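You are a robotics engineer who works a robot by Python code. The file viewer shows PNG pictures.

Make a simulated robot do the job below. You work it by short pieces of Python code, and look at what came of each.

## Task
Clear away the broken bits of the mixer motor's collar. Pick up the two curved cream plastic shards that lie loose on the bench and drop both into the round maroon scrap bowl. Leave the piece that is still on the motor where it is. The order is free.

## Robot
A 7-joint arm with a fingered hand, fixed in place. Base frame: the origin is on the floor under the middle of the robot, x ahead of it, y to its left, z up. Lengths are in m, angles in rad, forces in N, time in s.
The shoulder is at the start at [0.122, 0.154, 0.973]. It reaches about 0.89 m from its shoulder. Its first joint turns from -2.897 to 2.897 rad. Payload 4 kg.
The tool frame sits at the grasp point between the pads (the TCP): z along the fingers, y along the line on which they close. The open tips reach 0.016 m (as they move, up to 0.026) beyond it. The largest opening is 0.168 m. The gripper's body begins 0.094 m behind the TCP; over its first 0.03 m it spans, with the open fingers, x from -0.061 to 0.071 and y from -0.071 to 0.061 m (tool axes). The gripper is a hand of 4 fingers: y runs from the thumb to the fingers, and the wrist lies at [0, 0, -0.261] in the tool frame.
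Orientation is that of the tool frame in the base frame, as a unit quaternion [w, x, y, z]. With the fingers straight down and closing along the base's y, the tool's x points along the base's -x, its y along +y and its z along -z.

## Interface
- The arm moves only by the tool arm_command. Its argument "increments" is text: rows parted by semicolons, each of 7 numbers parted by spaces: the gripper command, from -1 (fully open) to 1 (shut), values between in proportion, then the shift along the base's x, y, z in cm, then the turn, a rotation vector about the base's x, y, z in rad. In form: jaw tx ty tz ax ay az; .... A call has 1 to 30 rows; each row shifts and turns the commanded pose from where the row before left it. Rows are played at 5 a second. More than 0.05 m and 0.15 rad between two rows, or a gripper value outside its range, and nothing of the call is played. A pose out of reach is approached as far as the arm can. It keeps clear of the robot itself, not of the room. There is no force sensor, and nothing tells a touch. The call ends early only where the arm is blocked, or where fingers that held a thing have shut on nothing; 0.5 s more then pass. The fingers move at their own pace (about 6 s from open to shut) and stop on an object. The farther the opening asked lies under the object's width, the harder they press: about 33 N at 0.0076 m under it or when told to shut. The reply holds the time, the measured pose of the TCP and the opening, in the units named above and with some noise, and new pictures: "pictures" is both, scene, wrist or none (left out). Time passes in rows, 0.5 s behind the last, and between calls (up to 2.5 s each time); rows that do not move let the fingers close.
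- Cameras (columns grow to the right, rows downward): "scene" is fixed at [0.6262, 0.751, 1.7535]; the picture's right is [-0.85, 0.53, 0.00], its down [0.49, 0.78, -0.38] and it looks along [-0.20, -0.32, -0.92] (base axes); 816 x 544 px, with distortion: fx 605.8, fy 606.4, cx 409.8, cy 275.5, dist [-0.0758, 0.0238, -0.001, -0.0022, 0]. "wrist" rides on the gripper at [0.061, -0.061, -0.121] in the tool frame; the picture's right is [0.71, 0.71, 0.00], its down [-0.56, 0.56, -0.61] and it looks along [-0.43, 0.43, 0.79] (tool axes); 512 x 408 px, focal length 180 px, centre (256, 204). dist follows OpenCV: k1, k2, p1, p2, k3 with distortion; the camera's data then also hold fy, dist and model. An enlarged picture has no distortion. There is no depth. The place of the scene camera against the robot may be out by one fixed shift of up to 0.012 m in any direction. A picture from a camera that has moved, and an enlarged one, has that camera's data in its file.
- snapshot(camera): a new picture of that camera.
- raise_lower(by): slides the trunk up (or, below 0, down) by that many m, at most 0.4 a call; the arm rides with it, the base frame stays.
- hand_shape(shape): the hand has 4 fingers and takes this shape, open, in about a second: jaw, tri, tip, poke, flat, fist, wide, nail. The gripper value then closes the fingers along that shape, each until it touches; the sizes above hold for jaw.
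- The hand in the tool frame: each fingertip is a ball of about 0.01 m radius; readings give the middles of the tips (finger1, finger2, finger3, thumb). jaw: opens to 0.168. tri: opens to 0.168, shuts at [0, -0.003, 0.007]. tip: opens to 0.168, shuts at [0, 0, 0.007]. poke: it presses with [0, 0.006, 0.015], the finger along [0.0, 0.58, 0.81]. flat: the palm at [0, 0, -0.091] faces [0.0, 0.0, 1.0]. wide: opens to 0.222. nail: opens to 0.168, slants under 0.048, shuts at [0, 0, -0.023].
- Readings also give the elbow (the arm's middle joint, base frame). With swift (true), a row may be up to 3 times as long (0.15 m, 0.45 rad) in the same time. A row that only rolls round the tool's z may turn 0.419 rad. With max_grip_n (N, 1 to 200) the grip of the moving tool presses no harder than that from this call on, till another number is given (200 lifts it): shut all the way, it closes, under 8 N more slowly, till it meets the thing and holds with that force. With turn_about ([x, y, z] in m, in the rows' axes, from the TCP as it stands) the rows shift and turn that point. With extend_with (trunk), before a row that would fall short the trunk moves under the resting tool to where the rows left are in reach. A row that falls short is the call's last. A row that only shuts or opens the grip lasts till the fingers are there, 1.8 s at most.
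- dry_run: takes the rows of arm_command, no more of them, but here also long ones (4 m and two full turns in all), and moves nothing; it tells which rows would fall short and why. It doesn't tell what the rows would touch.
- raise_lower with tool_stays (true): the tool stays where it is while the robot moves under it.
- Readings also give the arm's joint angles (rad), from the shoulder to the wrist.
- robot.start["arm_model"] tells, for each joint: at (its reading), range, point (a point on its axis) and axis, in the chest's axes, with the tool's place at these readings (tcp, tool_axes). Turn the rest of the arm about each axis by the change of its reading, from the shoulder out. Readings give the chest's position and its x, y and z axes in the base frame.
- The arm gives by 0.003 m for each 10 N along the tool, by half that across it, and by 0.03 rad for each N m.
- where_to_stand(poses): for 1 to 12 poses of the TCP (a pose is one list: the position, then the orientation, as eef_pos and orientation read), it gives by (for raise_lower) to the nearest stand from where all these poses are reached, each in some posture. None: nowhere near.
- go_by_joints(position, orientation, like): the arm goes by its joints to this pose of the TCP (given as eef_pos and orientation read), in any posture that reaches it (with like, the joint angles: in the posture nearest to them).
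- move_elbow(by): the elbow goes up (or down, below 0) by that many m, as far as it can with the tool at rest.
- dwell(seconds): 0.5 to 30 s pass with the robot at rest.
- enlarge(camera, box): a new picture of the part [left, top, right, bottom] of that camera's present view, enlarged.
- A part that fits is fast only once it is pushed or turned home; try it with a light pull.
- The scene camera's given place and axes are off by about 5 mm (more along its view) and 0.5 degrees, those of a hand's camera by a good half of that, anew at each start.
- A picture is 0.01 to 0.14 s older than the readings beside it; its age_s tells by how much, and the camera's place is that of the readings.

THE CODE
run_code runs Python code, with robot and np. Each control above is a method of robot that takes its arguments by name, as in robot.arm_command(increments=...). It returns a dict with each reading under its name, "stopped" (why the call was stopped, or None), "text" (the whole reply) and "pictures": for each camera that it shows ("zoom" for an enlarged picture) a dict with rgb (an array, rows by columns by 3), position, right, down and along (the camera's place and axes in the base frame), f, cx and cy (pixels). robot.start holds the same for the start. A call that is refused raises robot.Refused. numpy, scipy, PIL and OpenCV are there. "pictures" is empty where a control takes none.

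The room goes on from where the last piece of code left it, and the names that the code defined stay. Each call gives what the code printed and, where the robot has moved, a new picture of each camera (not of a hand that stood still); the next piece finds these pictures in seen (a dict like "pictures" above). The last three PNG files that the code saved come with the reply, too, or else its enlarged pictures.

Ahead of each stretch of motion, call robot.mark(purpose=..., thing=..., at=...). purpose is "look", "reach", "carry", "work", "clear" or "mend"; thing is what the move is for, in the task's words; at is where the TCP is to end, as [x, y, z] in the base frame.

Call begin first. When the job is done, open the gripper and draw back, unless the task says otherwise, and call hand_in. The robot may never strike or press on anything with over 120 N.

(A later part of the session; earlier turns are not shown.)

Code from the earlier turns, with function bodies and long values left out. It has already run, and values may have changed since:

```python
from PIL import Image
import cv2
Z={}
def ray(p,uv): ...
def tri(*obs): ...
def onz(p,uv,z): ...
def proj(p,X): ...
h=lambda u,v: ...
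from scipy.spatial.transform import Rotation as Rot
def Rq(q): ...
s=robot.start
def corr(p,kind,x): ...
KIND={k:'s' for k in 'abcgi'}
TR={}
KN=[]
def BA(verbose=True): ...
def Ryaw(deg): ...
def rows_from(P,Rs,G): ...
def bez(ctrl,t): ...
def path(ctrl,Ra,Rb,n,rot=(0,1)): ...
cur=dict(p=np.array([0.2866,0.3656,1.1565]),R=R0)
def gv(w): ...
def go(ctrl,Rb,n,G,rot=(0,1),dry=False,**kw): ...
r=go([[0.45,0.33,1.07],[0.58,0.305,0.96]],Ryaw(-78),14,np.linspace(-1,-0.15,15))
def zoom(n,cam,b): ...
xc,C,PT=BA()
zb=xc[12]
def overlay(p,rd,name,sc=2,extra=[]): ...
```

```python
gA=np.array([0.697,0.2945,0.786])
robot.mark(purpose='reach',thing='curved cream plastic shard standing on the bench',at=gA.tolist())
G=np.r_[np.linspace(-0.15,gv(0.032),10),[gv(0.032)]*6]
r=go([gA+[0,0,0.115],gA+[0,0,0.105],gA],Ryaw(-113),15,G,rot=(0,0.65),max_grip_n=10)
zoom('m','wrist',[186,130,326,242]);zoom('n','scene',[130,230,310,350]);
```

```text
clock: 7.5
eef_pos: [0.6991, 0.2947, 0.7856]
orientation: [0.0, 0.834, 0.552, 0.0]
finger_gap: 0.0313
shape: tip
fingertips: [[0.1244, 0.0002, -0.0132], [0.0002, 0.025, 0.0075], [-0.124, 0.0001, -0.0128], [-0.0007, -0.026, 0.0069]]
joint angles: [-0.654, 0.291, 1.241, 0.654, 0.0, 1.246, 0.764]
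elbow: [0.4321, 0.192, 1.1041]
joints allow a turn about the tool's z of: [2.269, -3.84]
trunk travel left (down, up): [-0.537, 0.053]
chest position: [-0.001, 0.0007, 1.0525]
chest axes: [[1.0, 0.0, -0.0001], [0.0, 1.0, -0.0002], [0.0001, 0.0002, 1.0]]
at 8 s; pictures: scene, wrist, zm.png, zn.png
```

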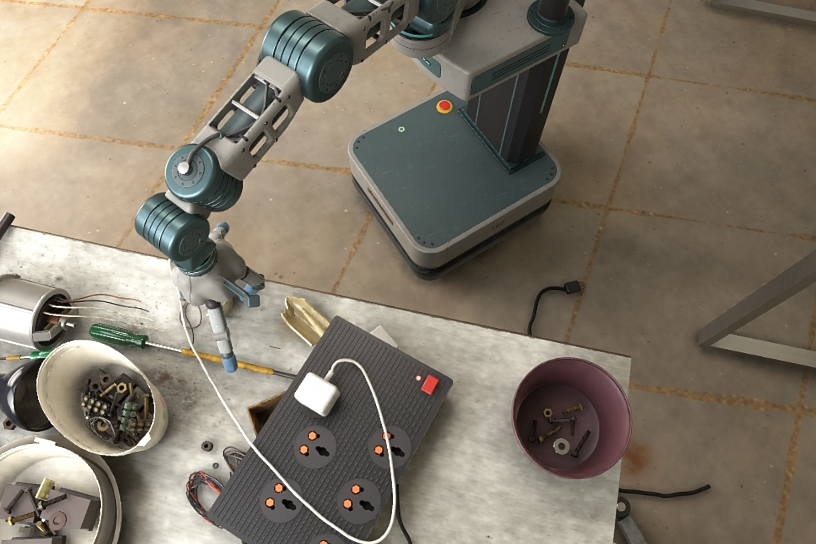

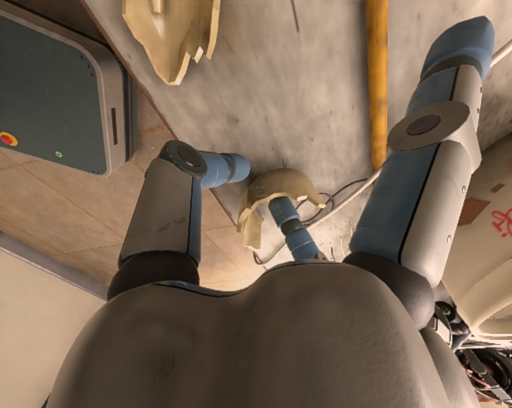

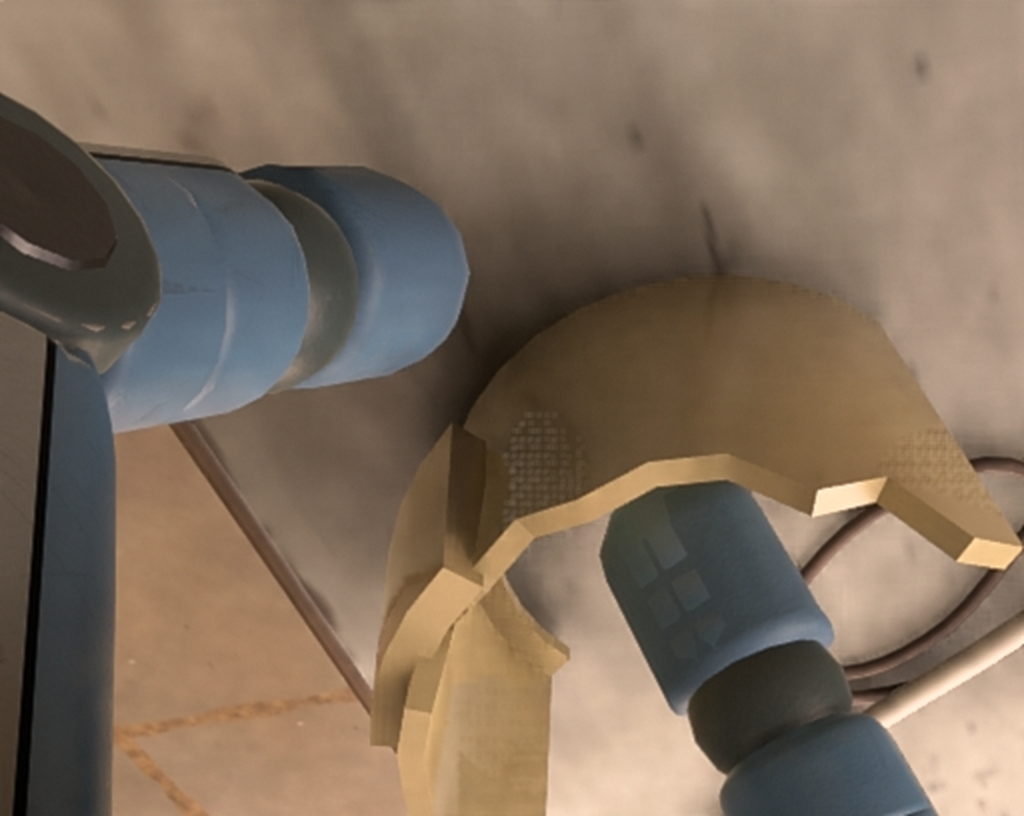

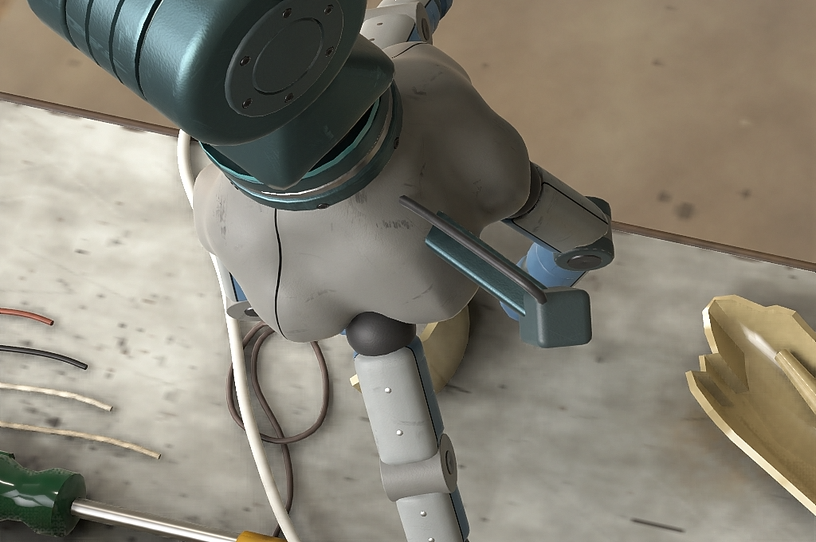

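```python
zoom('p','wrist',[110,0,330,176])
r=robot.arm_command(increments='1 0 0 0 0 0 0',max_grip_n=12);print(r['text'])
zoom('q','wrist',[186,130,326,242]);
```

```text
clock: 9.5
eef_pos: [0.6992, 0.2947, 0.7859]
orientation: [0.0, 0.834, 0.552, 0.0]
finger_gap: 0.002
shape: tip
fingertips: [[0.1108, 0.0, -0.0024], [0.0001, 0.0115, 0.0064], [-0.1117, -0.0006, -0.0036], [-0.0005, -0.0075, 0.0059]]
joint angles: [-0.656, 0.291, 1.239, 0.656, 0.0, 1.246, 0.764]
elbow: [0.4321, 0.192, 1.1041]
joints allow a turn about the tool's z of: [2.269, -3.84]
trunk travel left (down, up): [-0.537, 0.053]
chest position: [-0.001, 0.0007, 1.0525]
chest axes: [[1.0, 0.0, -0.0001], [0.0, 1.0, -0.0002], [0.0001, 0.0002, 1.0]]
at 9 s; pictures: scene, wrist, zp.png, zq.png
```

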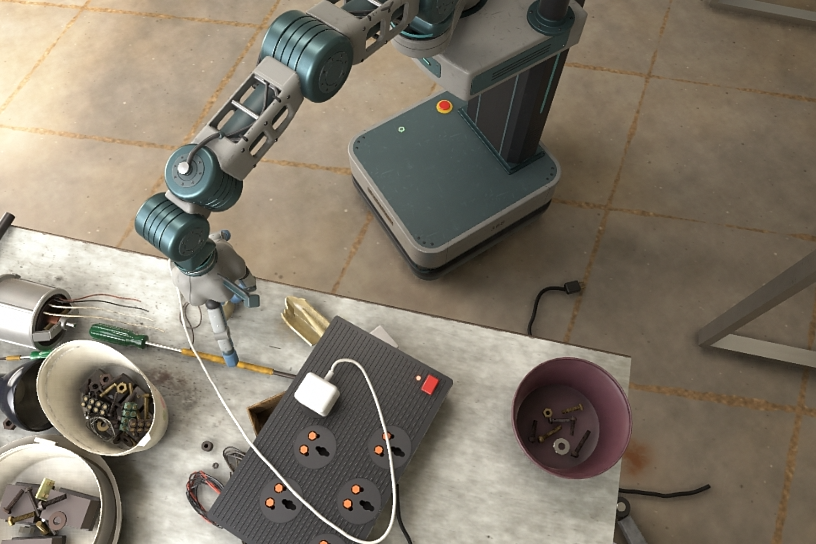

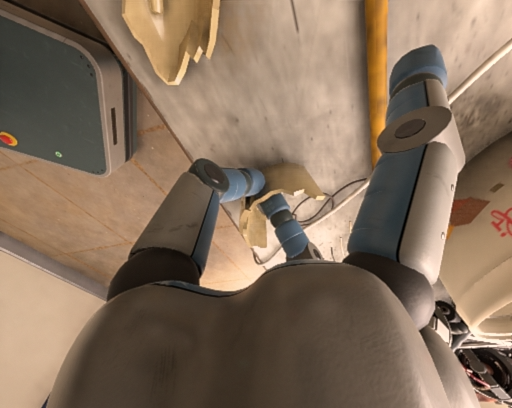

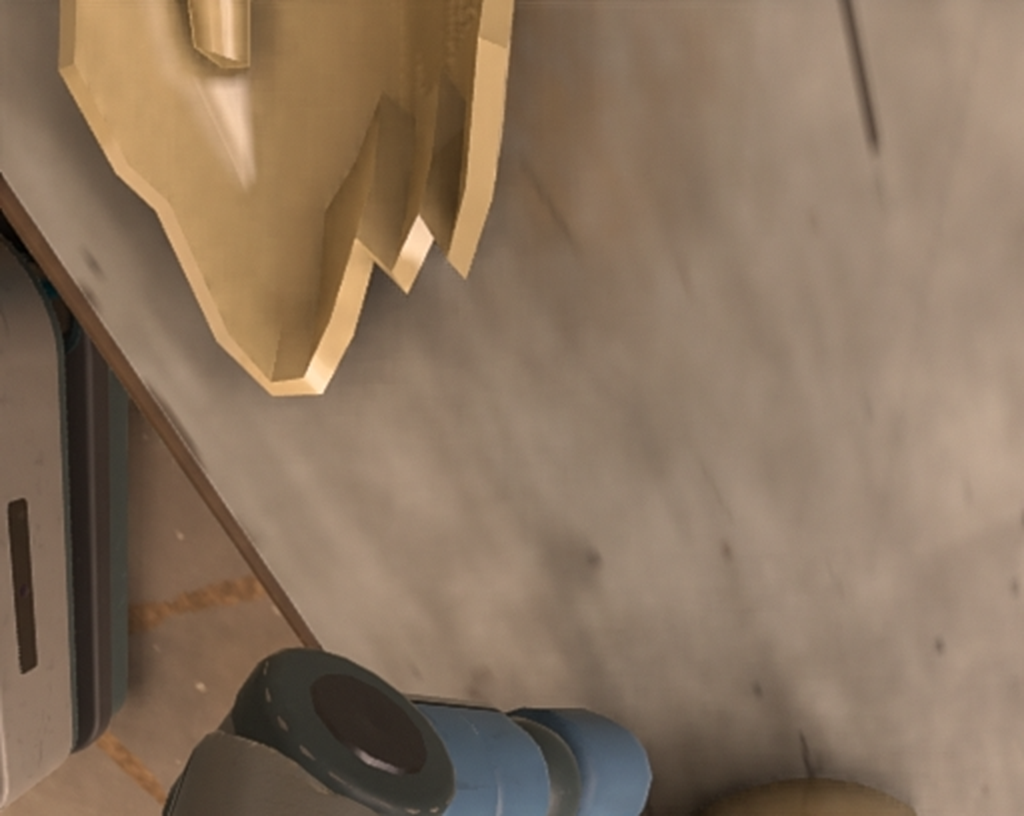

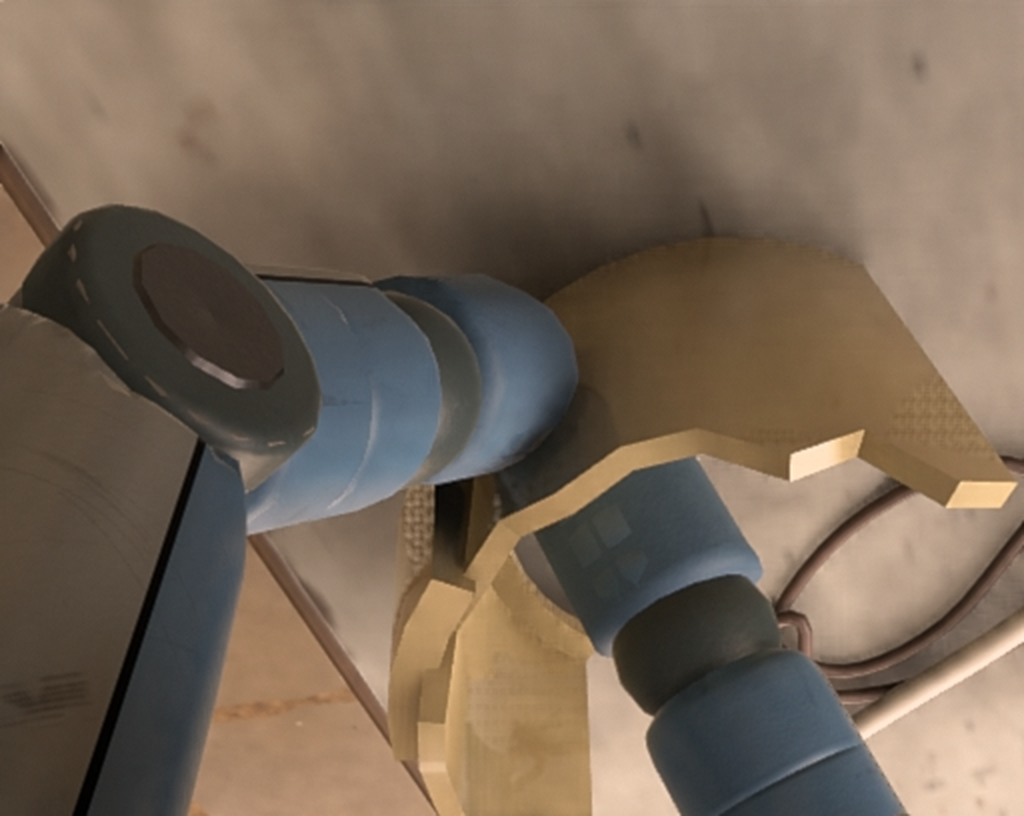

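```python
for n,uv in dict(tipL=(466,279),tipM=(407,294),_line1=(875,151),_dot2=(93,264),step=(63,68),step2=(508,46)).items(): TR[n].append(('p',h(*uv)))
for n,uv in dict(Atab2=(444,566),Atab3=(452,424),Atab1=(371,744),_Ascr=(703,203)).items(): TR[n].append(('m',h(*uv)))
TR['_d3']=[('k',h(625,123)),('m',h(635,135))]
TR['_d4']=[('k',h(825,192)),('m',h(921,67))]
xc,C,PT=BA();zb=xc[12]
for z in (0.825,0.835,0.845,0.855):
    for n,pts in (('g',[(360,45),(172,230),(400,494),(616,290),(520,100),(230,105),(230,400),(550,435)]),('e',[(133,300),(160,238),(230,190),(300,174),(380,195),(160,355),(320,362)])):
        P=np.array([onz(C[n],uv,z)[:2] for uv in pts]);s_=np.linalg.lstsq(np.c_[2*P,np.ones(len(P))],(P**2).sum(1),rcond=None)[0]
        print(z,n,s_[:2].round(4),np.sqrt(s_[2]+s_[:2]@s_[:2]).round(4))
P=np.array([onz(C['g'],uv,zb+0.004)[:2] for uv in [(320,143),(494,310),(440,190),(440,420),(350,455),(215,200)]]);s_=np.linalg.lstsq(np.c_[2*P,np.ones(len(P))],(P**2).sum(1),rcond=None)[0];print('floor',s_[:2],np.sqrt(s_[2]+s_[:2]@s_[:2]))
print('charger',tri((C['c'],(540,264)),(C['d'],(228,272))),'strip',[onz(C['c'],uv,0.825) for uv in [(545,178),(345,490),(724,277)]])
print('cable top',tri((C['c'],(565,246)),(C['d'],(265,239))))
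dA=np.array([0.352,0.78,0.85])
go([cur['p']+[0,0,0.22],[0.60,0.45,0.98],[0.40,0.70,0.99],dA+[0,0,0.16],dA],Ryaw(-70),28,1,dry=True)
```

```text
scene [ 0.0002  0.0056  0.0052 -0.0088  0.0014  0.0062] wrist [-0.0031  0.0022  0.0004 -0.0096  0.0035  0.0052] bench 0.75 +- 0.0019 cost 12.346363274670491
corner [0.6227 0.4398 0.7683]
tipL [0.6384 0.3625 0.7693]
tipM [0.6309 0.3578 0.7658]
tipT [0.621  0.3414 0.7628]
_line1 [0.6837 0.3956 0.75  ]
_line2 [0.6688 0.4102 0.75  ]
ribend [0.6034 0.3712 0.7592]
step [0.5917 0.3637 0.7696]
_dot [0.5635 0.3766 0.75  ]
_dot2 [0.5843 0.3422 0.7499]
led [0.5095 0.5913 0.8269]
yellow end [0.699  0.4402 0.7575]
cardb [0.7583 0.4829 0.7983]
washer [0.3685 0.7965 0.7594]
corner2 [0.5738 0.4254 0.7638]
ribtop [0.5939 0.4373 0.7611]
step2 [0.6391 0.3838 0.7747]
Aend1 [0.7229 0.2358 0.7927]
Aend2 [0.7432 0.3125 0.8029]
Atab1 [0.6919 0.2578 0.7992]
Atab2 [0.6906 0.2867 0.799 ]
Atab3 [0.6907 0.2864 0.7711]
wire [0.7517 0.2537 0.7514]
_Ascr [0.713  0.3162 0.75  ]
groove [0.5666 0.4433 0.8253]
A3 [0.7204 0.3121 0.8042]
_d3 [0.7011 0.321  0.75  ]
_d4 [0.7291 0.3414 0.75  ]
0.825 g [0.3447 0.7666] 0.0911
0.825 e [0.3592 0.7924] 0.095
0.835 g [0.3478 0.7664] 0.0901
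0.835 e [0.3563 0.7816] 0.0929
0.845 g [0.3509 0.7663] 0.0891
0.845 e [0.3535 0.7708] 0.0908
0.855 g [0.3539 0.7661] 0.0881
0.855 e [0.3506 0.76  ] 0.0887
floor [0.35159384 0.76670476] 0.0674045782922294
charger (array([0.617 , 0.5171, 0.8489]), [0.0008, 0.0008]) strip [array([0.566 , 0.4347, 0.825 ]), array([0.8748, 0.5984, 0.825 ]), array([0.4663, 0.6233, 0.825 ])]
cable top (array([0.5825, 0.5168, 0.8384]), [0.0053, 0.0053])
would fall short: row 12, 13, 14, 15, 16, 17, 18, 19, 20, 21 (row 12: the arm can't take that pose from this posture; short by 0.02 m and 0.017 rad; no clear posture reaches the last pose from here; it does with the tool turned by [0.471, -0.227, 0.0] rad about the base axes; with extend_with the robot looks for a place from which the rows are in reach)
fingertips at the last pose, as now bent (base frame): [[0.315, 0.884, 0.853], [0.363, 0.783, 0.844], [0.391, 0.674, 0.854], [0.345, 0.777, 0.844]]
at 9 s; pictures: scene, wrist
```

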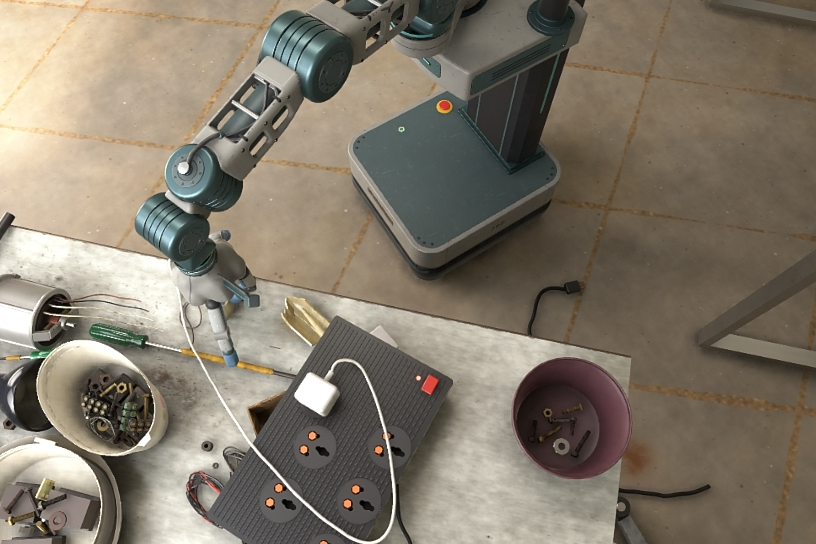

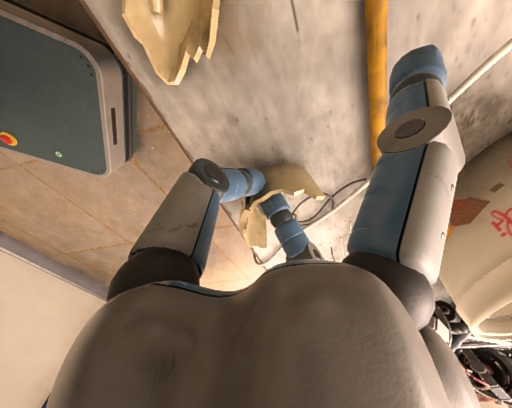

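```python
bowl=np.array([0.352,0.766]);rad=(bowl-[0.06,0]);rad/=np.linalg.norm(rad);rad3=np.r_[rad,0]
def tilt(dirv,deg):
    # fingers point toward dirv
    ax=np.cross([0,0,-1],dirv);ax/=np.linalg.norm(ax);return Rot.from_rotvec(ax*np.radians(deg)).as_matrix()
def finger(rt,zt):
    B=np.array([0.046,-0.0954]);T=np.array([rt,zt]);l1,l2=0.0555,0.0584;d=np.linalg.norm(T-B);u=(T-B)/d
    a=min(l1,(l1*l1-l2*l2+d*d)/(2*d));K=B+a*u+np.sqrt(max(0,l1*l1-a*a))*np.array([u[1],-u[0]])
    return [(B+(K-B)*k,0.014) for k in np.linspace(0,0.8,5)]+[(K,0.018)]+[(K+(T-K)*k,0.012) for k in np.linspace(0.2,0.85,5)]+[(T,0.01)]
def hand(w,shut=False):
    S=[];o=(0.111,-0.003) if shut else (0.1244,-0.013)
    for nm,d,t in (('f1',[1,0],o),('f3',[-1,0],o),('f2',[0,1],(w/2+0.01,0.007)),('th',[0,-1],(w/2+0.01,0.007))):
        S+=[(nm,np.array([d[0]*p[0],d[1]*p[0],p[1]]),r_) for p,r_ in finger(*t)]
    S.append(('cam',np.array([0.066,-0.066,-0.13]),0.022));return S
sc0=np.array([0.563,0.432]);su=np.array([0.8835,0.4684]);sv=np.array([-0.4684,0.8835])
def dbox(q,lo,hi):
    e=np.maximum(np.array(lo)-q,q-np.array(hi));return np.linalg.norm(np.maximum(e,0))+min(0,e.max())
def obst(X):
    q=np.array([(X[:2]-sc0)@su,(X[:2]-sc0)@sv,X[2]])
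    return dict(strip=dbox(q,[0,0,0.79],[0.355,0.217,0.828]),charger=dbox(q,[0.085,0.01,0.82],[0.15,0.075,0.867]),cable=dbox(q,[0.045,0.045,0.82],[0.3,0.22,0.856]),
      rim=np.hypot(np.linalg.norm(X[:2]-bowl)-0.089,max(0,X[2]-0.85)),bench=dbox(np.array([(X[0]+X[1]-0.917)*0.7071,0,X[2]]),[0,-1,0.7],[1,1,0.75]))
def clear(P,Rs,w,shut=False):
    best={}
    for i,(p,R) in enumerate(zip(P,Rs)):
        for nm,c,r_ in hand(w[i] if hasattr(w,'__len__') else w,shut):
            for k,d in obst(p+R@c).items():
                if k not in best or d-r_<best[k][0]: best[k]=(round(float(d-r_),4),nm,i)
    return best
RdA=tilt(rad3,28)@Ryaw(-21)
dA=np.r_[bowl-0.005*rad,0.877]
ctrlA=[cur['p']+[0,0,0.20],[0.60,0.40,0.98],[0.42,0.65,0.97],dA+[0,0,0.10],dA]
P,Rs=path([cur['p']]+ctrlA,cur['R'],RdA,26,(0.12,0.9));print(P.round(3));print(clear(P,Rs,0.002,True),clear(P[-1:],Rs[-1:],0.04),clear(P[-1:],Rs[-1:],0.08))
go(ctrlA,RdA,26,1,rot=(0.12,0.9),dry=True)
```

```text
[[0.697 0.294 0.786]
 [0.697 0.295 0.789]
 [0.697 0.295 0.798]
 [0.696 0.295 0.813]
 [0.694 0.297 0.832]
 [0.691 0.302 0.855]
 [0.683 0.31  0.88 ]
 [0.671 0.325 0.905]
 [0.653 0.346 0.926]
 [0.633 0.372 0.941]
 [0.61  0.401 0.952]
 [0.585 0.433 0.96 ]
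 [0.561 0.465 0.964]
 [0.536 0.498 0.967]
 [0.511 0.532 0.968]
 [0.486 0.565 0.968]
 [0.463 0.598 0.966]
 [0.44  0.629 0.963]
 [0.419 0.659 0.959]
 [0.4   0.687 0.953]
 [0.383 0.712 0.945]
 [0.369 0.733 0.934]
 [0.358 0.749 0.919]
 [0.353 0.757 0.903]
 [0.351 0.761 0.889]
 [0.35  0.761 0.88 ]
 [0.35  0.761 0.877]]
{'strip': (0.0929, 'f3', 26), 'charger': (0.0685, 'f1', 8), 'cable': (0.0795, 'f3', 26), 'rim': (0.0269, 'f3', 26), 'bench': (0.019, 'f2', 0)} {'strip': (0.0869, 'f3', 0), 'charger': (0.2128, 'f3', 0), 'cable': (0.0697, 'f3', 0), 'rim': (0.0186, 'th', 0), 'bench': (0.0967, 'th', 0)} {'strip': (0.0869, 'f3', 0), 'charger': (0.2128, 'f3', 0), 'cable': (0.0697, 'f3', 0), 'rim': (0.0132, 'th', 0), 'bench': (0.0873, 'th', 0)}
every row is in reach
fingertips at the last pose, as now bent (base frame): [[0.247, 0.799, 0.88], [0.356, 0.773, 0.877], [0.455, 0.719, 0.881], [0.35, 0.757, 0.868]]
at 9 s; pictures: scene, wrist
```

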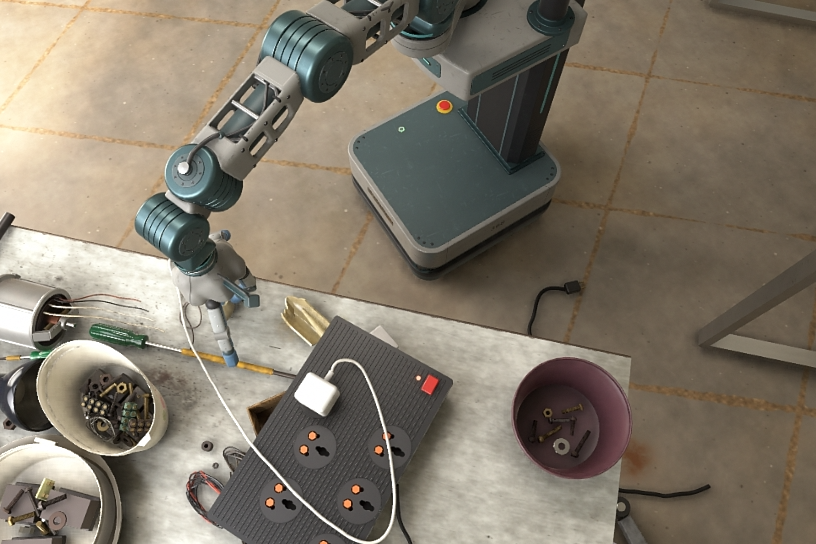

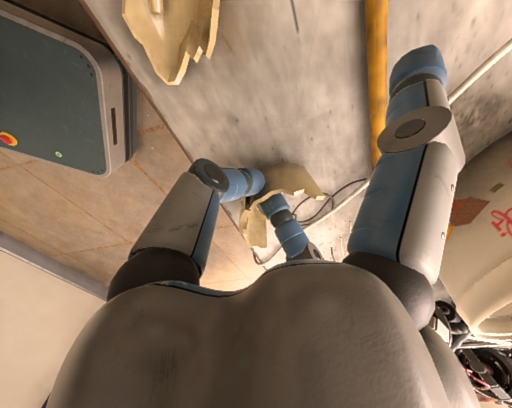

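```python
dA=np.r_[bowl-0.005*rad,0.873]
ctrlA=[cur['p']+[0,0,0.20],[0.60,0.40,0.97],[0.42,0.65,0.96],dA+[0,0,0.10],dA]
robot.mark(purpose='carry',thing='cream plastic shard to the maroon scrap bowl',at=dA.tolist())
r=go(ctrlA,RdA,26,1,rot=(0.12,0.9))
zoom('r','scene',[450,310,690,490]);zoom('s','wrist',[120,60,400,284]);
```

```text
clock: 15.1
eef_pos: [0.3513, 0.7607, 0.8721]
orientation: [0.042, 0.178, 0.953, 0.24]
finger_gap: 0.0023
shape: tip
fingertips: [[0.0981, -0.0003, 0.0051], [0.0, 0.01, 0.0058], [-0.0974, -0.0002, 0.0048], [-0.0005, -0.0075, 0.0059]]
joint angles: [-1.274, 0.096, 1.021, 0.869, -0.021, 0.759, -0.007]
elbow: [0.201, 0.3829, 1.1595]
joints allow a turn about the tool's z of: [2.967, -2.967]
trunk travel left (down, up): [-0.537, 0.053]
chest position: [-0.0011, 0.0009, 1.0529]
chest axes: [[1.0, 0.0, 0.0], [0.0, 1.0, -0.0004], [0.0, 0.0004, 1.0]]
at 15 s; pictures: scene, wrist, zr.png, zs.png
```

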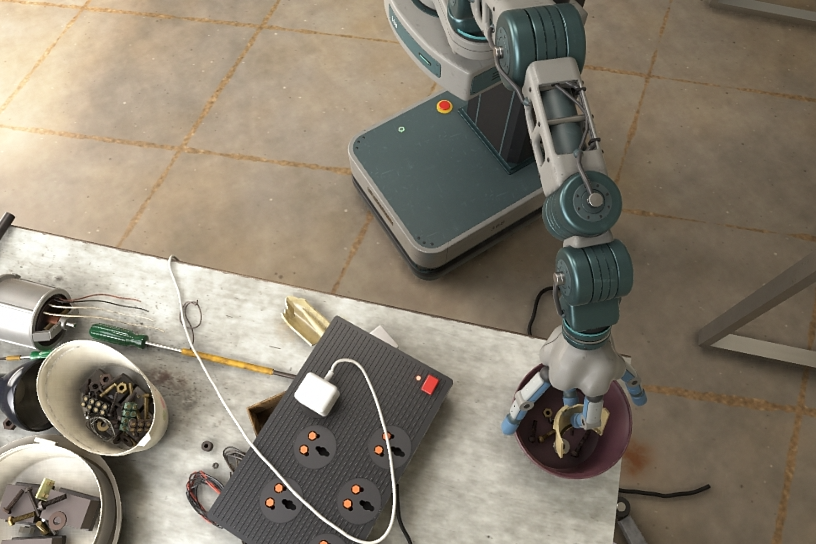

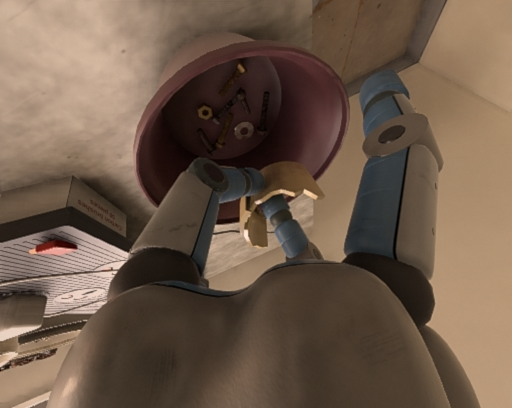

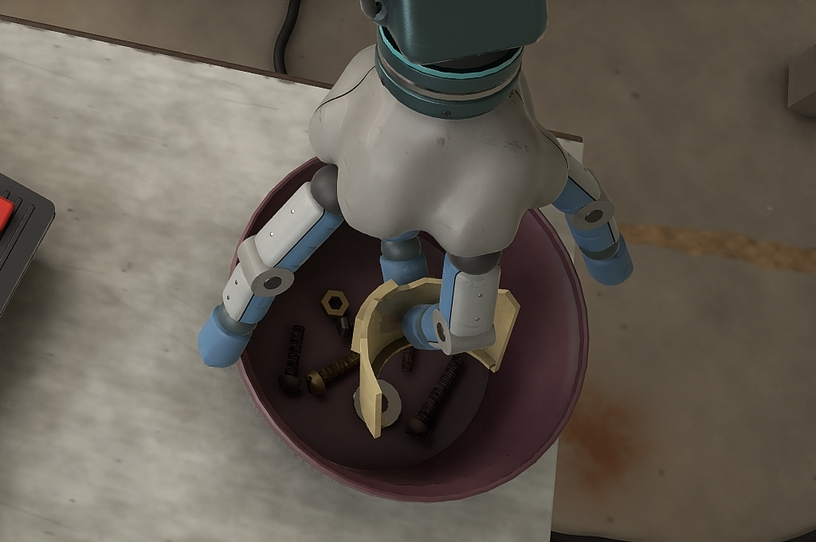

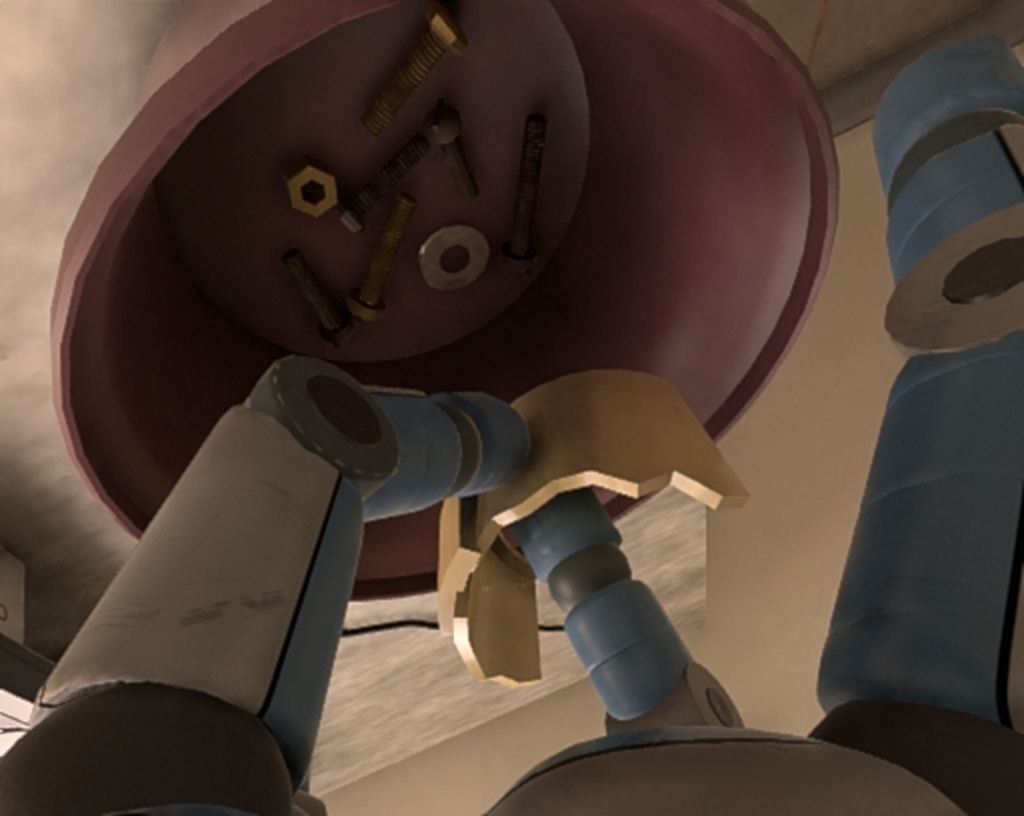

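```python
robot.mark(purpose='clear',thing='cream plastic shard, dropped in the maroon scrap bowl',at=dA.tolist())
r=robot.arm_command(increments='%.3f 0 0 0 0 0 0'%gv(0.04));print(r['text'])
zoom('t','scene',[450,310,690,490]);
```

```text
clock: 16.7
eef_pos: [0.3515, 0.7607, 0.8726]
orientation: [0.042, 0.178, 0.953, 0.24]
finger_gap: 0.0415
shape: tip
fingertips: [[0.1233, 0.0002, -0.0119], [0.0, 0.0287, 0.006], [-0.1241, 0.0002, -0.0136], [-0.0004, -0.0306, 0.0063]]
joint angles: [-1.274, 0.096, 1.021, 0.869, -0.021, 0.759, -0.007]
elbow: [0.201, 0.3829, 1.1595]
joints allow a turn about the tool's z of: [2.967, -2.967]
trunk travel left (down, up): [-0.537, 0.053]
chest position: [-0.0011, 0.0008, 1.0529]
chest axes: [[1.0, 0.0, 0.0], [0.0, 1.0, -0.0003], [0.0, 0.0003, 1.0]]
at 17 s; pictures: scene, wrist, zt.png
```

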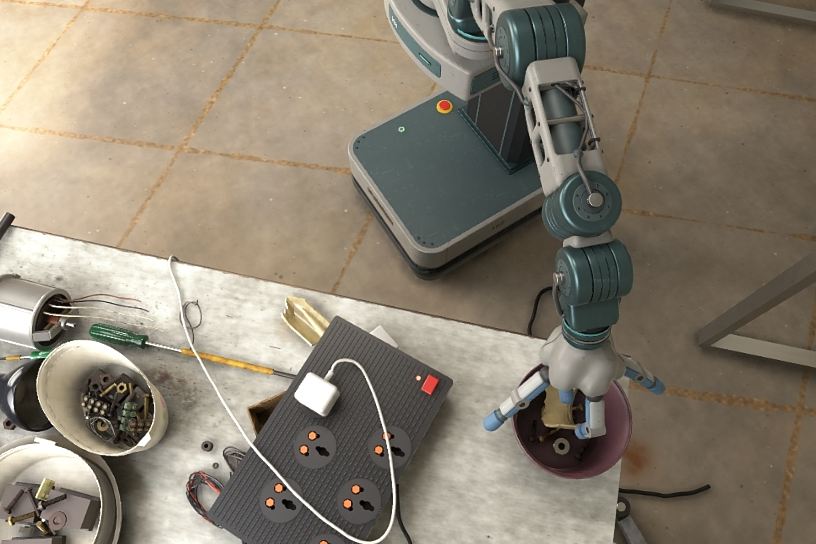

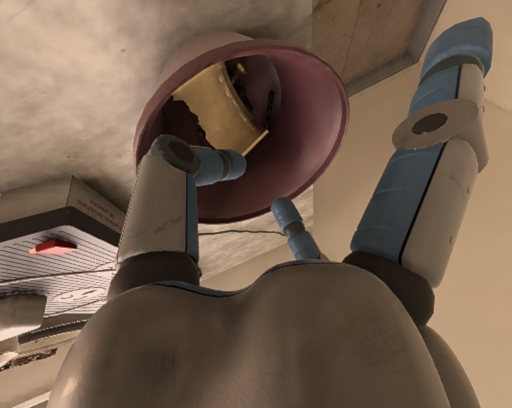

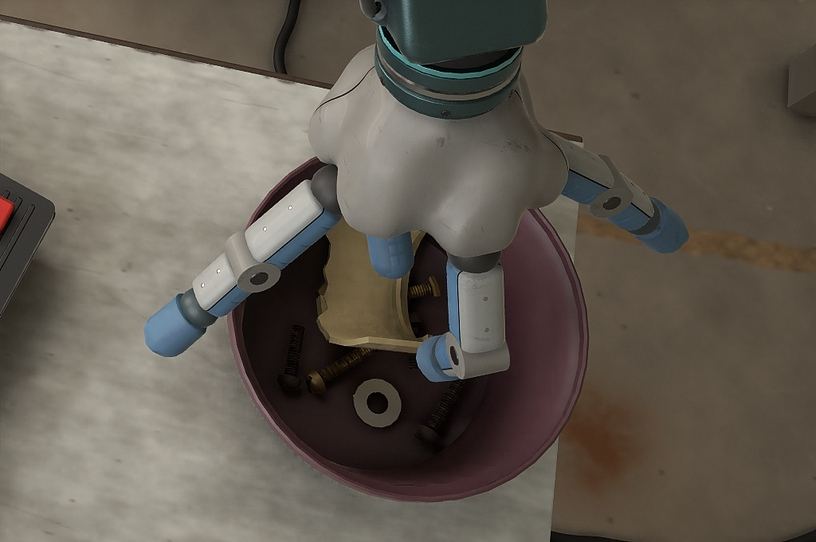

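```python
print('edge',[ (lambda X:(X,round(X[0]+X[1],4)))(onz(C[k],uv,0.75)) for k,uv in [('a',(0,60)),('a',(0,72)),('b',(815,203)),('b',(815,214)),('j',h(205,0)),('j',h(8,800)),('p',h(0,172)),('p',h(320,650))]])
print('strip low corner',tri((C['h'],h(790,502)),(C['j'],h(641,52))),'top corner',tri((C['h'],h(762,592)),(C['j'],h(714,45)),(C['b'],(538,273))))
print('mid+',tri((C['h'],h(380,502)),(C['j'],h(487,588))))
ax=np.array([-0.28,0.96]);c0=np.array([0.5983,0.4326])
def poseB(phi,tl,sv_,roll=0,hz=0.0135):
    d=np.array([np.cos(np.radians(phi)),np.sin(np.radians(phi)),0])
    R=tilt(d,tl)@Ryaw(phi-180)@Rot.from_euler('x',roll,degrees=True).as_matrix()
    c=np.r_[c0-ax*sv_,0.75+hz];return c-R@[0,0,0.007],R
def hand(w,shut=False):
    S=[];o={0:(0.1244,-0.013),1:(0.111,-0.003),2:(0.098,0.005)}[int(shut)]
    for nm,d,t in (('f1',[1,0],o),('f3',[-1,0],o),('f2',[0,1],(w/2+0.01,0.007)),('th',[0,-1],(w/2+0.01,0.007))):
        S+=[(nm,np.array([d[0]*p[0],d[1]*p[0],p[1]]),r_) for p,r_ in finger(*t)]
    S.append(('cam',np.array([0.066,-0.066,-0.13]),0.022));return S
def score(p,R,w,sh):
    b=(9,)
    for nm,c,r_ in hand(w,sh):
        for k,d in obst(p+R@c).items():
            if k=='bench' and nm in('f2','th'): continue
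            if d-r_<b[0]: b=(round(float(d-r_),4),nm,k)
    return b
for phi in (75,85,95,106,120,128,134,140,146):
    out=[]
    for tl in range(0,60,2):
        p,R=poseB(phi,tl,0.043);sc=[score(p,R,0.075,k) for k in (0,1,2)];out.append((min(sc[:2])[0],tl,sc))
    print(phi,max(out))
```

```text
edge [(array([0.7842, 0.1299, 0.75  ]), np.float64(0.9141)), (array([0.7858, 0.1336, 0.75  ]), np.float64(0.9194)), (array([0.481 , 0.4348, 0.75  ]), np.float64(0.9158)), (array([0.4828, 0.4377, 0.75  ]), np.float64(0.9205)), (array([0.5284, 0.392 , 0.75  ]), np.float64(0.9204)), (array([0.6275, 0.2934, 0.75  ]), np.float64(0.9209)), (array([0.5729, 0.3483, 0.75  ]), np.float64(0.9212)), (array([0.622 , 0.2973, 0.75  ]), np.float64(0.9193))]
strip low corner (array([0.5647, 0.4352, 0.8014]), [0.0003, 0.0003]) top corner (array([0.5646, 0.4357, 0.8251]), [0.0002, 0.0002, 0.0001])
mid+ (array([0.6351, 0.3953, 0.7702]), [0.0, 0.0])
75 (0.0054, 44, [(0.0067, 'f1', 'charger'), (0.0054, 'f3', 'bench'), (-0.0066, 'f3', 'bench')])
85 (0.001, 38, [(0.0056, 'f1', 'charger'), (0.001, 'f3', 'bench'), (-0.0126, 'f1', 'strip')])
95 (-0.0076, 32, [(-0.0007, 'f3', 'bench'), (-0.0076, 'f3', 'bench'), (-0.0209, 'f1', 'strip')])
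106 (-0.021, 24, [(-0.014, 'f3', 'bench'), (-0.021, 'f3', 'bench'), (-0.0286, 'f1', 'strip')])
120 (-0.0271, 20, [(-0.0203, 'f3', 'bench'), (-0.0271, 'f1', 'strip'), (-0.0281, 'f3', 'bench')])
128 (-0.0188, 16, [(-0.0161, 'f1', 'strip'), (-0.0188, 'f1', 'strip'), (-0.0216, 'f3', 'bench')])
134 (-0.0113, 10, [(-0.0097, 'f1', 'strip'), (-0.0113, 'f1', 'strip'), (-0.0147, 'f1', 'strip')])
140 (-0.0066, 10, [(-0.0033, 'f1', 'strip'), (-0.0066, 'f1', 'strip'), (-0.0128, 'f1', 'strip')])
146 (-0.0014, 0, [(-0.0001, 'f1', 'strip'), (-0.0014, 'f1', 'strip'), (-0.0043, 'f1', 'strip')])
at 17 s; pictures: none, as the robot has not moved
```

```python
for n,(p_,j_,b_,h_) in dict(t1=((117,173),(208,522),(330,168),(305,203)),t2=((158,210),(208,545),(308,170),(283,207)),t3=((216,340),(172,612),(272,154),(195,191)),t4=((271,396),(171,652),(243,157),(153,197)),t5=((323,393),(198,672),(227,177),(149,233))).items():
    X,e=tri((C['p'],h(*p_)),(C['j'],h(*j_)),(C['b'],b_),(C['h'],h(*h_)));PT[n]=X;print(n,X,e)
PT['mid']=np.array([0.6351,0.3953,0.7702])
PT['l2']=tri((C['p'],h(492,195)),(C['j'],h(385,686)),(C['h'],h(224,440)))[0];print(PT['l2'])
OUT=np.array([PT[k] for k in ['corner','mid','step2','l2','tipL','tipM','t5','t4','t3','t2','t1','step','corner2','corner']])
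E=np.concatenate([np.linspace(a,b,40) for a,b in zip(OUT[:-1],OUT[1:])])
def handj(w):
    S=[]
    for nm,d in (('f1',[1,0]),('f3',[-1,0]),('f2',[0,1]),('th',[0,-1])):
        S+=[(nm,np.array([d[0]*p[0],d[1]*p[0],p[1]]),r_) for p,r_ in finger(w/2+0.01,0.007)]
    S.append(('cam',np.array([0.066,-0.066,-0.13]),0.022));return S
lat=np.array([0.96,0.28]);sc0=np.array([0.5635,0.434])
def evalj(phi,s_,l_,w,lean=0,pr=True):
    R=tilt(np.r_[ax,0],lean)@Ryaw(phi-180);c=np.r_[c0-ax*s_+lat*l_,0.7625];p=c-R@[0,0,0.007];o=[]
    for nm,d in (('f1',[1,0,0]),('f2',[0,1,0]),('f3',[-1,0,0]),('th',[0,-1,0])):
        d=R@d;gap=np.linalg.norm((E-(c+d*(w/2+0.01)))[:,:2],axis=1).min()-0.01
        for rr in np.arange(0.08,0.01,-0.0005):
            D=np.linalg.norm(E-(c+d*rr),axis=1)
            if D.min()<0.01: break
        e=E[D.argmin()];n=(e-(c+d*rr))/D.min()
        st=min(obst(p+R@q)['strip']-r_ for m,q,r_ in handj(w) if m==nm)
        o.append('%s gap%.0f strip%.0f r%.0f s%.0f n(%.2f %.2f %.2f)'%(nm,gap*1e3,st*1e3,rr*1e3,-(e[:2]-c0)@ax*1e3,n[:2]@lat,n[:2]@ax,n[2]))
    if pr: print(phi,s_,l_,w,lean,' | '.join(o))
    return p,R
for phi in (147,151,155):
    for s_ in (0.05,0.056,0.062):
        for l_ in (0,-0.003): evalj(phi,s_,l_,0.098)
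```

```text
t1 [0.5957 0.356  0.7669] [0.0002, 0.0004, 0.0007, 0.0002]
t2 [0.6002 0.3538 0.7659] [0.0004, 0.0003, 0.0009, 0.0004]
t3 [0.6073 0.3426 0.7652] [0.0002, 0.0, 0.0003, 0.0003]
t4 [0.6144 0.3385 0.7636] [0.0001, 0.0003, 0.0001, 0.0002]
t5 [0.6212 0.3414 0.7632] [0.0001, 0.0002, 0.0003, 0.0001]
[0.6404 0.3709 0.7728]
147 0.05 0 0.098 0 f1 gap3 strip-1 r54 s8 n(0.98 0.08 0.21) | f2 gap9 strip11 r43 s21 n(-0.74 0.07 0.67) | f3 gap15 strip99 r39 s79 n(-0.71 0.14 0.69) | th gap16 strip84 r41 s73 n(0.77 0.44 0.45)
147 0.05 -0.003 0.098 0 f1 gap6 strip2 r49 s13 n(0.97 -0.04 0.25) | f2 gap6 strip11 r47 s19 n(-0.74 0.05 0.67) | f3 gap13 strip98 r42 s79 n(-0.61 0.38 0.70) | th gap18 strip84 r38 s73 n(0.86 0.24 0.46)
147 0.056 0 0.098 0 f1 gap3 strip1 r53 s15 n(0.96 0.06 0.27) | f2 gap9 strip17 r42 s28 n(-0.71 -0.01 0.70) | f3 gap20 strip104 r36 s79 n(-0.51 0.52 0.69) | th gap19 strip90 r38 s75 n(0.68 0.63 0.39)
147 0.056 -0.003 0.098 0 f1 gap6 strip4 r49 s18 n(0.95 0.07 0.30) | f2 gap6 strip17 r46 s25 n(-0.72 0.09 0.69) | f3 gap18 strip104 r38 s79 n(-0.44 0.63 0.64) | th gap21 strip90 r35 s73 n(0.67 0.60 0.44)
147 0.062 0 0.098 0 f1 gap3 strip5 r53 s21 n(0.95 0.00 0.33) | f2 gap10 strip23 r42 s34 n(-0.68 0.03 0.73) | f3 gap24 strip110 r31 s79 n(-0.45 0.68 0.59) | th gap20 strip96 r36 s83 n(0.92 0.25 0.31)
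147 0.062 -0.003 0.098 0 f1 gap6 strip7 r48 s25 n(0.93 0.05 0.36) | f2 gap7 strip23 r46 s32 n(-0.69 0.01 0.72) | f3 gap23 strip109 r33 s80 n(-0.42 0.75 0.52) | th gap23 strip96 r32 s81 n(0.91 0.26 0.33)
151 0.05 0 0.098 0 f1 gap6 strip4 r49 s15 n(0.96 -0.00 0.27) | f2 gap7 strip7 r46 s18 n(-0.75 -0.01 0.66) | f3 gap16 strip97 r37 s76 n(-0.61 -0.01 0.79) | th gap15 strip86 r42 s73 n(0.67 0.61 0.42)
151 0.05 -0.003 0.098 0 f1 gap9 strip7 r45 s18 n(0.95 -0.05 0.30) | f2 gap4 strip6 r50 s14 n(-0.76 0.03 0.64) | f3 gap14 strip97 r41 s78 n(-0.71 0.08 0.70) | th gap18 strip87 r39 s73 n(0.73 0.51 0.45)
151 0.056 0 0.098 0 f1 gap6 strip6 r49 s20 n(0.94 0.10 0.31) | f2 gap7 strip13 r45 s24 n(-0.72 0.04 0.69) | f3 gap20 strip103 r36 s79 n(-0.66 0.31 0.69) | th gap17 strip92 r39 s81 n(0.91 0.24 0.32)
151 0.056 -0.003 0.098 0 f1 gap9 strip9 r45 s23 n(0.93 0.09 0.35) | f2 gap4 strip12 r50 s20 n(-0.74 0.08 0.67) | f3 gap18 strip102 r38 s79 n(-0.53 0.49 0.69) | th gap20 strip92 r36 s79 n(0.91 0.26 0.33)
151 0.062 0 0.098 0 f1 gap6 strip10 r49 s26 n(0.92 0.08 0.38) | f2 gap7 strip19 r45 s30 n(-0.70 0.08 0.71) | f3 gap24 strip108 r32 s79 n(-0.44 0.61 0.66) | th gap19 strip98 r37 s86 n(0.93 0.24 0.29)
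151 0.062 -0.003 0.098 0 f1 gap9 strip12 r45 s30 n(0.92 0.03 0.40) | f2 gap4 strip18 r49 s27 n(-0.71 0.00 0.70) | f3 gap22 strip108 r33 s79 n(-0.43 0.68 0.60) | th gap22 strip98 r34 s83 n(0.92 0.26 0.31)
155 0.05 0 0.098 0 f1 gap9 strip9 r46 s20 n(0.95 -0.05 0.31) | f2 gap4 strip3 r50 s12 n(-0.77 0.07 0.63) | f3 gap17 strip96 r34 s74 n(-0.42 -0.17 0.89) | th gap13 strip89 r42 s79 n(0.91 0.26 0.33)
155 0.05 -0.003 0.098 0 f1 gap12 strip11 r42 s21 n(0.94 0.05 0.32) | f2 gap1 strip2 r54 s8 n(-0.77 0.08 0.63) | f3 gap15 strip95 r38 s76 n(-0.57 -0.05 0.82) | th gap16 strip89 r40 s74 n(0.67 0.62 0.41)
155 0.056 0 0.098 0 f1 gap9 strip12 r46 s25 n(0.93 0.09 0.36) | f2 gap4 strip8 r49 s19 n(-0.75 -0.01 0.66) | f3 gap20 strip101 r34 s78 n(-0.70 0.06 0.71) | th gap15 strip94 r41 s84 n(0.92 0.25 0.30)
155 0.056 -0.003 0.098 0 f1 gap12 strip14 r42 s28 n(0.92 0.03 0.39) | f2 gap1 strip8 r54 s15 n(-0.75 0.01 0.66) | f3 gap18 strip101 r38 s79 n(-0.68 0.25 0.69) | th gap18 strip94 r37 s82 n(0.92 0.25 0.31)
155 0.062 0 0.098 0 f1 gap9 strip15 r46 s31 n(0.91 0.03 0.42) | f2 gap4 strip14 r49 s25 n(-0.72 0.04 0.69) | f3 gap24 strip107 r32 s79 n(-0.54 0.47 0.70) | th gap18 strip100 r39 s89 n(0.93 0.24 0.27)
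155 0.062 -0.003 0.098 0 f1 gap12 strip18 r41 s35 n(0.89 -0.00 0.46) | f2 gap1 strip14 r54 s21 n(-0.74 0.02 0.67) | f3 gap22 strip106 r34 s79 n(-0.45 0.59 0.67) | th gap21 strip100 r35 s86 n(0.93 0.24 0.29)
at 17 s; pictures: none, as the robot has not moved
```

```python
cur['p']=np.array(r['eef_pos'])
RB=tilt(np.r_[lat,0],4)@Ryaw(151-180);cB=np.r_[c0-ax*0.057,0.7648];gB=cB-RB@[0,0,0.007];print(gB)
def clearj(P,Rs,w):
    best={}
    for i,(p,R) in enumerate(zip(P,Rs)):
        for nm,c,r_ in handj(w[i] if hasattr(w,'__len__') else w):
            for k,d in obst(p+R@c).items():
                if k not in best or d-r_<best[k][0]: best[k]=(round(float(d-r_),4),nm,i)
    return best
W1=np.array([0.385,0.70,0.955]);RW1=tilt(rad3,21)@Ryaw(-23)
P,Rs=path([cur['p'],cur['p']+[0,-0.005,0.06],W1],cur['R'],RW1,6);print(clear(P,Rs,np.linspace(0.04,0.075,7)));inc1=rows_from(P,Rs,0)
W2=gB+[0,0,0.035]
ctrlB=[[0.52,0.50,0.965],gB+[0,-0.008,0.20],gB+[0,0,0.17],W2]
P,Rs=path([W1]+ctrlB,RW1,RB,19,(0,0.75));ww=np.maximum(0.096,0.168-0.0056*np.arange(20));print(clearj(P,Rs,ww));print(P.round(3))
print(clearj([gB+[0,0,k] for k in np.linspace(0,0.035,8)],[RB]*8,0.096))
print(robot.dry_run(increments=inc1+'; '+rows_from(P,Rs,0)+'; 0 0 0 -3.5 0 0 0')['text'])
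```

```text
[0.61379124 0.37774328 0.77178295]
{'strip': (0.0821, 'f3', 0), 'charger': (0.1698, 'f3', 6), 'cable': (0.0655, 'f3', 0), 'rim': (0.0144, 'th', 0), 'bench': (0.0923, 'th', 0)}
{'strip': (0.014, 'f1', 19), 'charger': (0.0237, 'f2', 18), 'cable': (0.0582, 'f2', 19), 'rim': (0.0752, 'th', 0), 'bench': (0.037, 'th', 19)}
[[0.385 0.7   0.955]
 [0.387 0.697 0.955]
 [0.394 0.687 0.956]
 [0.404 0.672 0.956]
 [0.418 0.652 0.957]
 [0.434 0.628 0.959]
 [0.453 0.601 0.96 ]
 [0.473 0.571 0.961]
 [0.495 0.54  0.961]
 [0.518 0.507 0.961]
 [0.541 0.474 0.96 ]
 [0.564 0.442 0.956]
 [0.586 0.413 0.946]
 [0.603 0.39  0.924]
 [0.611 0.38  0.894]
 [0.613 0.378 0.865]
 [0.614 0.378 0.841]
 [0.614 0.378 0.823]
 [0.614 0.378 0.811]
 [0.614 0.378 0.807]]
{'strip': (0.01, 'f1', 2), 'charger': (0.0237, 'f2', 0), 'cable': (0.0582, 'f2', 6), 'rim': (0.2945, 'f1', 7), 'bench': (0.002, 'f1', 0)}
every row is in reach
fingertips at the last pose, as now bent (base frame): [[0.505, 0.437, 0.778], [0.628, 0.403, 0.768], [0.721, 0.317, 0.791], [0.599, 0.351, 0.765]]
at 17 s; pictures: scene, wrist
```

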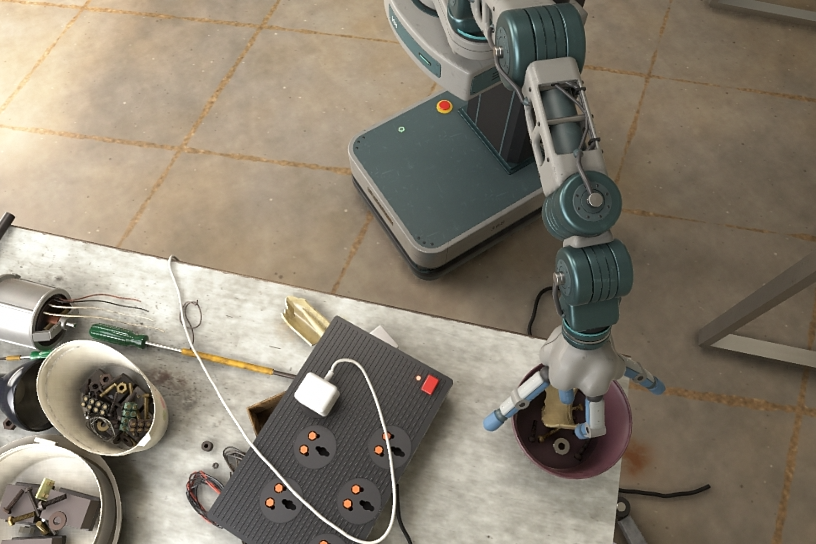

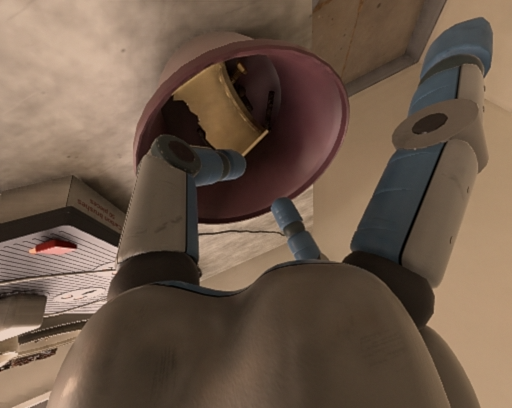

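```python
robot.mark(purpose='clear',thing='maroon scrap bowl',at=W1.tolist())
r=go([cur['p']+[0,-0.005,0.06],W1],RW1,6,np.linspace(gv(0.04),gv(0.075),7))
assert r['stopped'] is None
robot.mark(purpose='reach',thing='curved cream plastic shard lying beside the power strip',at=gB.round(4).tolist())
r=robot.hand_shape(shape='jaw');print(r['text'])
cur['p']=np.array(r['eef_pos'])
r=go(ctrlB,RB,20,np.r_[np.linspace(-1,gv(0.096),11),[gv(0.096)]*10],rot=(0,0.75))
zoom('u','scene',[230,260,410,380]);zoom('v','wrist',[116,60,396,284]);
```

```text
clock: 18.4
eef_pos: [0.3857, 0.7016, 0.9536]
orientation: [0.032, 0.198, 0.963, 0.18]
finger_gap: 0.0761
shape: tip
fingertips: [[0.1243, 0.0, -0.0129], [0.0002, 0.0469, 0.0067], [-0.1241, 0.0002, -0.0136], [0.0001, -0.0474, 0.0061]]
joint angles: [-1.19, 0.094, 0.878, 0.799, -0.077, 1.098, 0.005]
elbow: [0.2248, 0.3552, 1.1939]
joints allow a turn about the tool's z of: [2.967, -2.967]
trunk travel left (down, up): [-0.537, 0.053]
chest position: [-0.0011, 0.001, 1.0529]
chest axes: [[1.0, 0.0, 0.0], [0.0, 1.0, -0.0005], [0.0, 0.0005, 1.0]]
clock: 19.3
eef_pos: [0.3855, 0.7015, 0.9537]
orientation: [0.032, 0.197, 0.963, 0.18]
finger_gap: 0.168
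shape: jaw
fingertips: [[0.094, -0.0004, 0.005], [0.0001, 0.0929, 0.0074], [-0.0943, 0.0005, 0.0077], [-0.0001, -0.0927, 0.0069]]
joint angles: [-1.19, 0.094, 0.88, 0.798, -0.077, 1.1, 0.005]
elbow: [0.2248, 0.3552, 1.1939]
trunk travel left (down, up): [-0.537, 0.053]
chest position: [-0.0011, 0.0008, 1.0529]
chest axes: [[1.0, 0.0, 0.0], [0.0, 1.0, -0.0003], [0.0, 0.0003, 1.0]]
clock: 23.7
eef_pos: [0.6132, 0.3769, 0.8078]
orientation: [0.031, 0.249, 0.968, 0.019]
finger_gap: 0.0957
shape: jaw
fingertips: [[0.057, -0.0004, 0.0067], [-0.0002, 0.0585, 0.0077], [-0.0576, 0.0, 0.0068], [0.0002, -0.057, 0.0071]]
joint angles: [-0.908, 0.4, 0.916, 1.189, 0.026, 0.965, -0.579]
elbow: [0.3638, 0.2417, 1.184]
joints allow a turn about the tool's z of: [3.665, -2.443]
trunk travel left (down, up): [-0.537, 0.053]
chest position: [-0.001, 0.0007, 1.0529]
chest axes: [[1.0, 0.0, -0.0001], [0.0, 1.0, -0.0002], [0.0001, 0.0002, 1.0]]
at 24 s; pictures: scene, wrist, zu.png, zv.png
```

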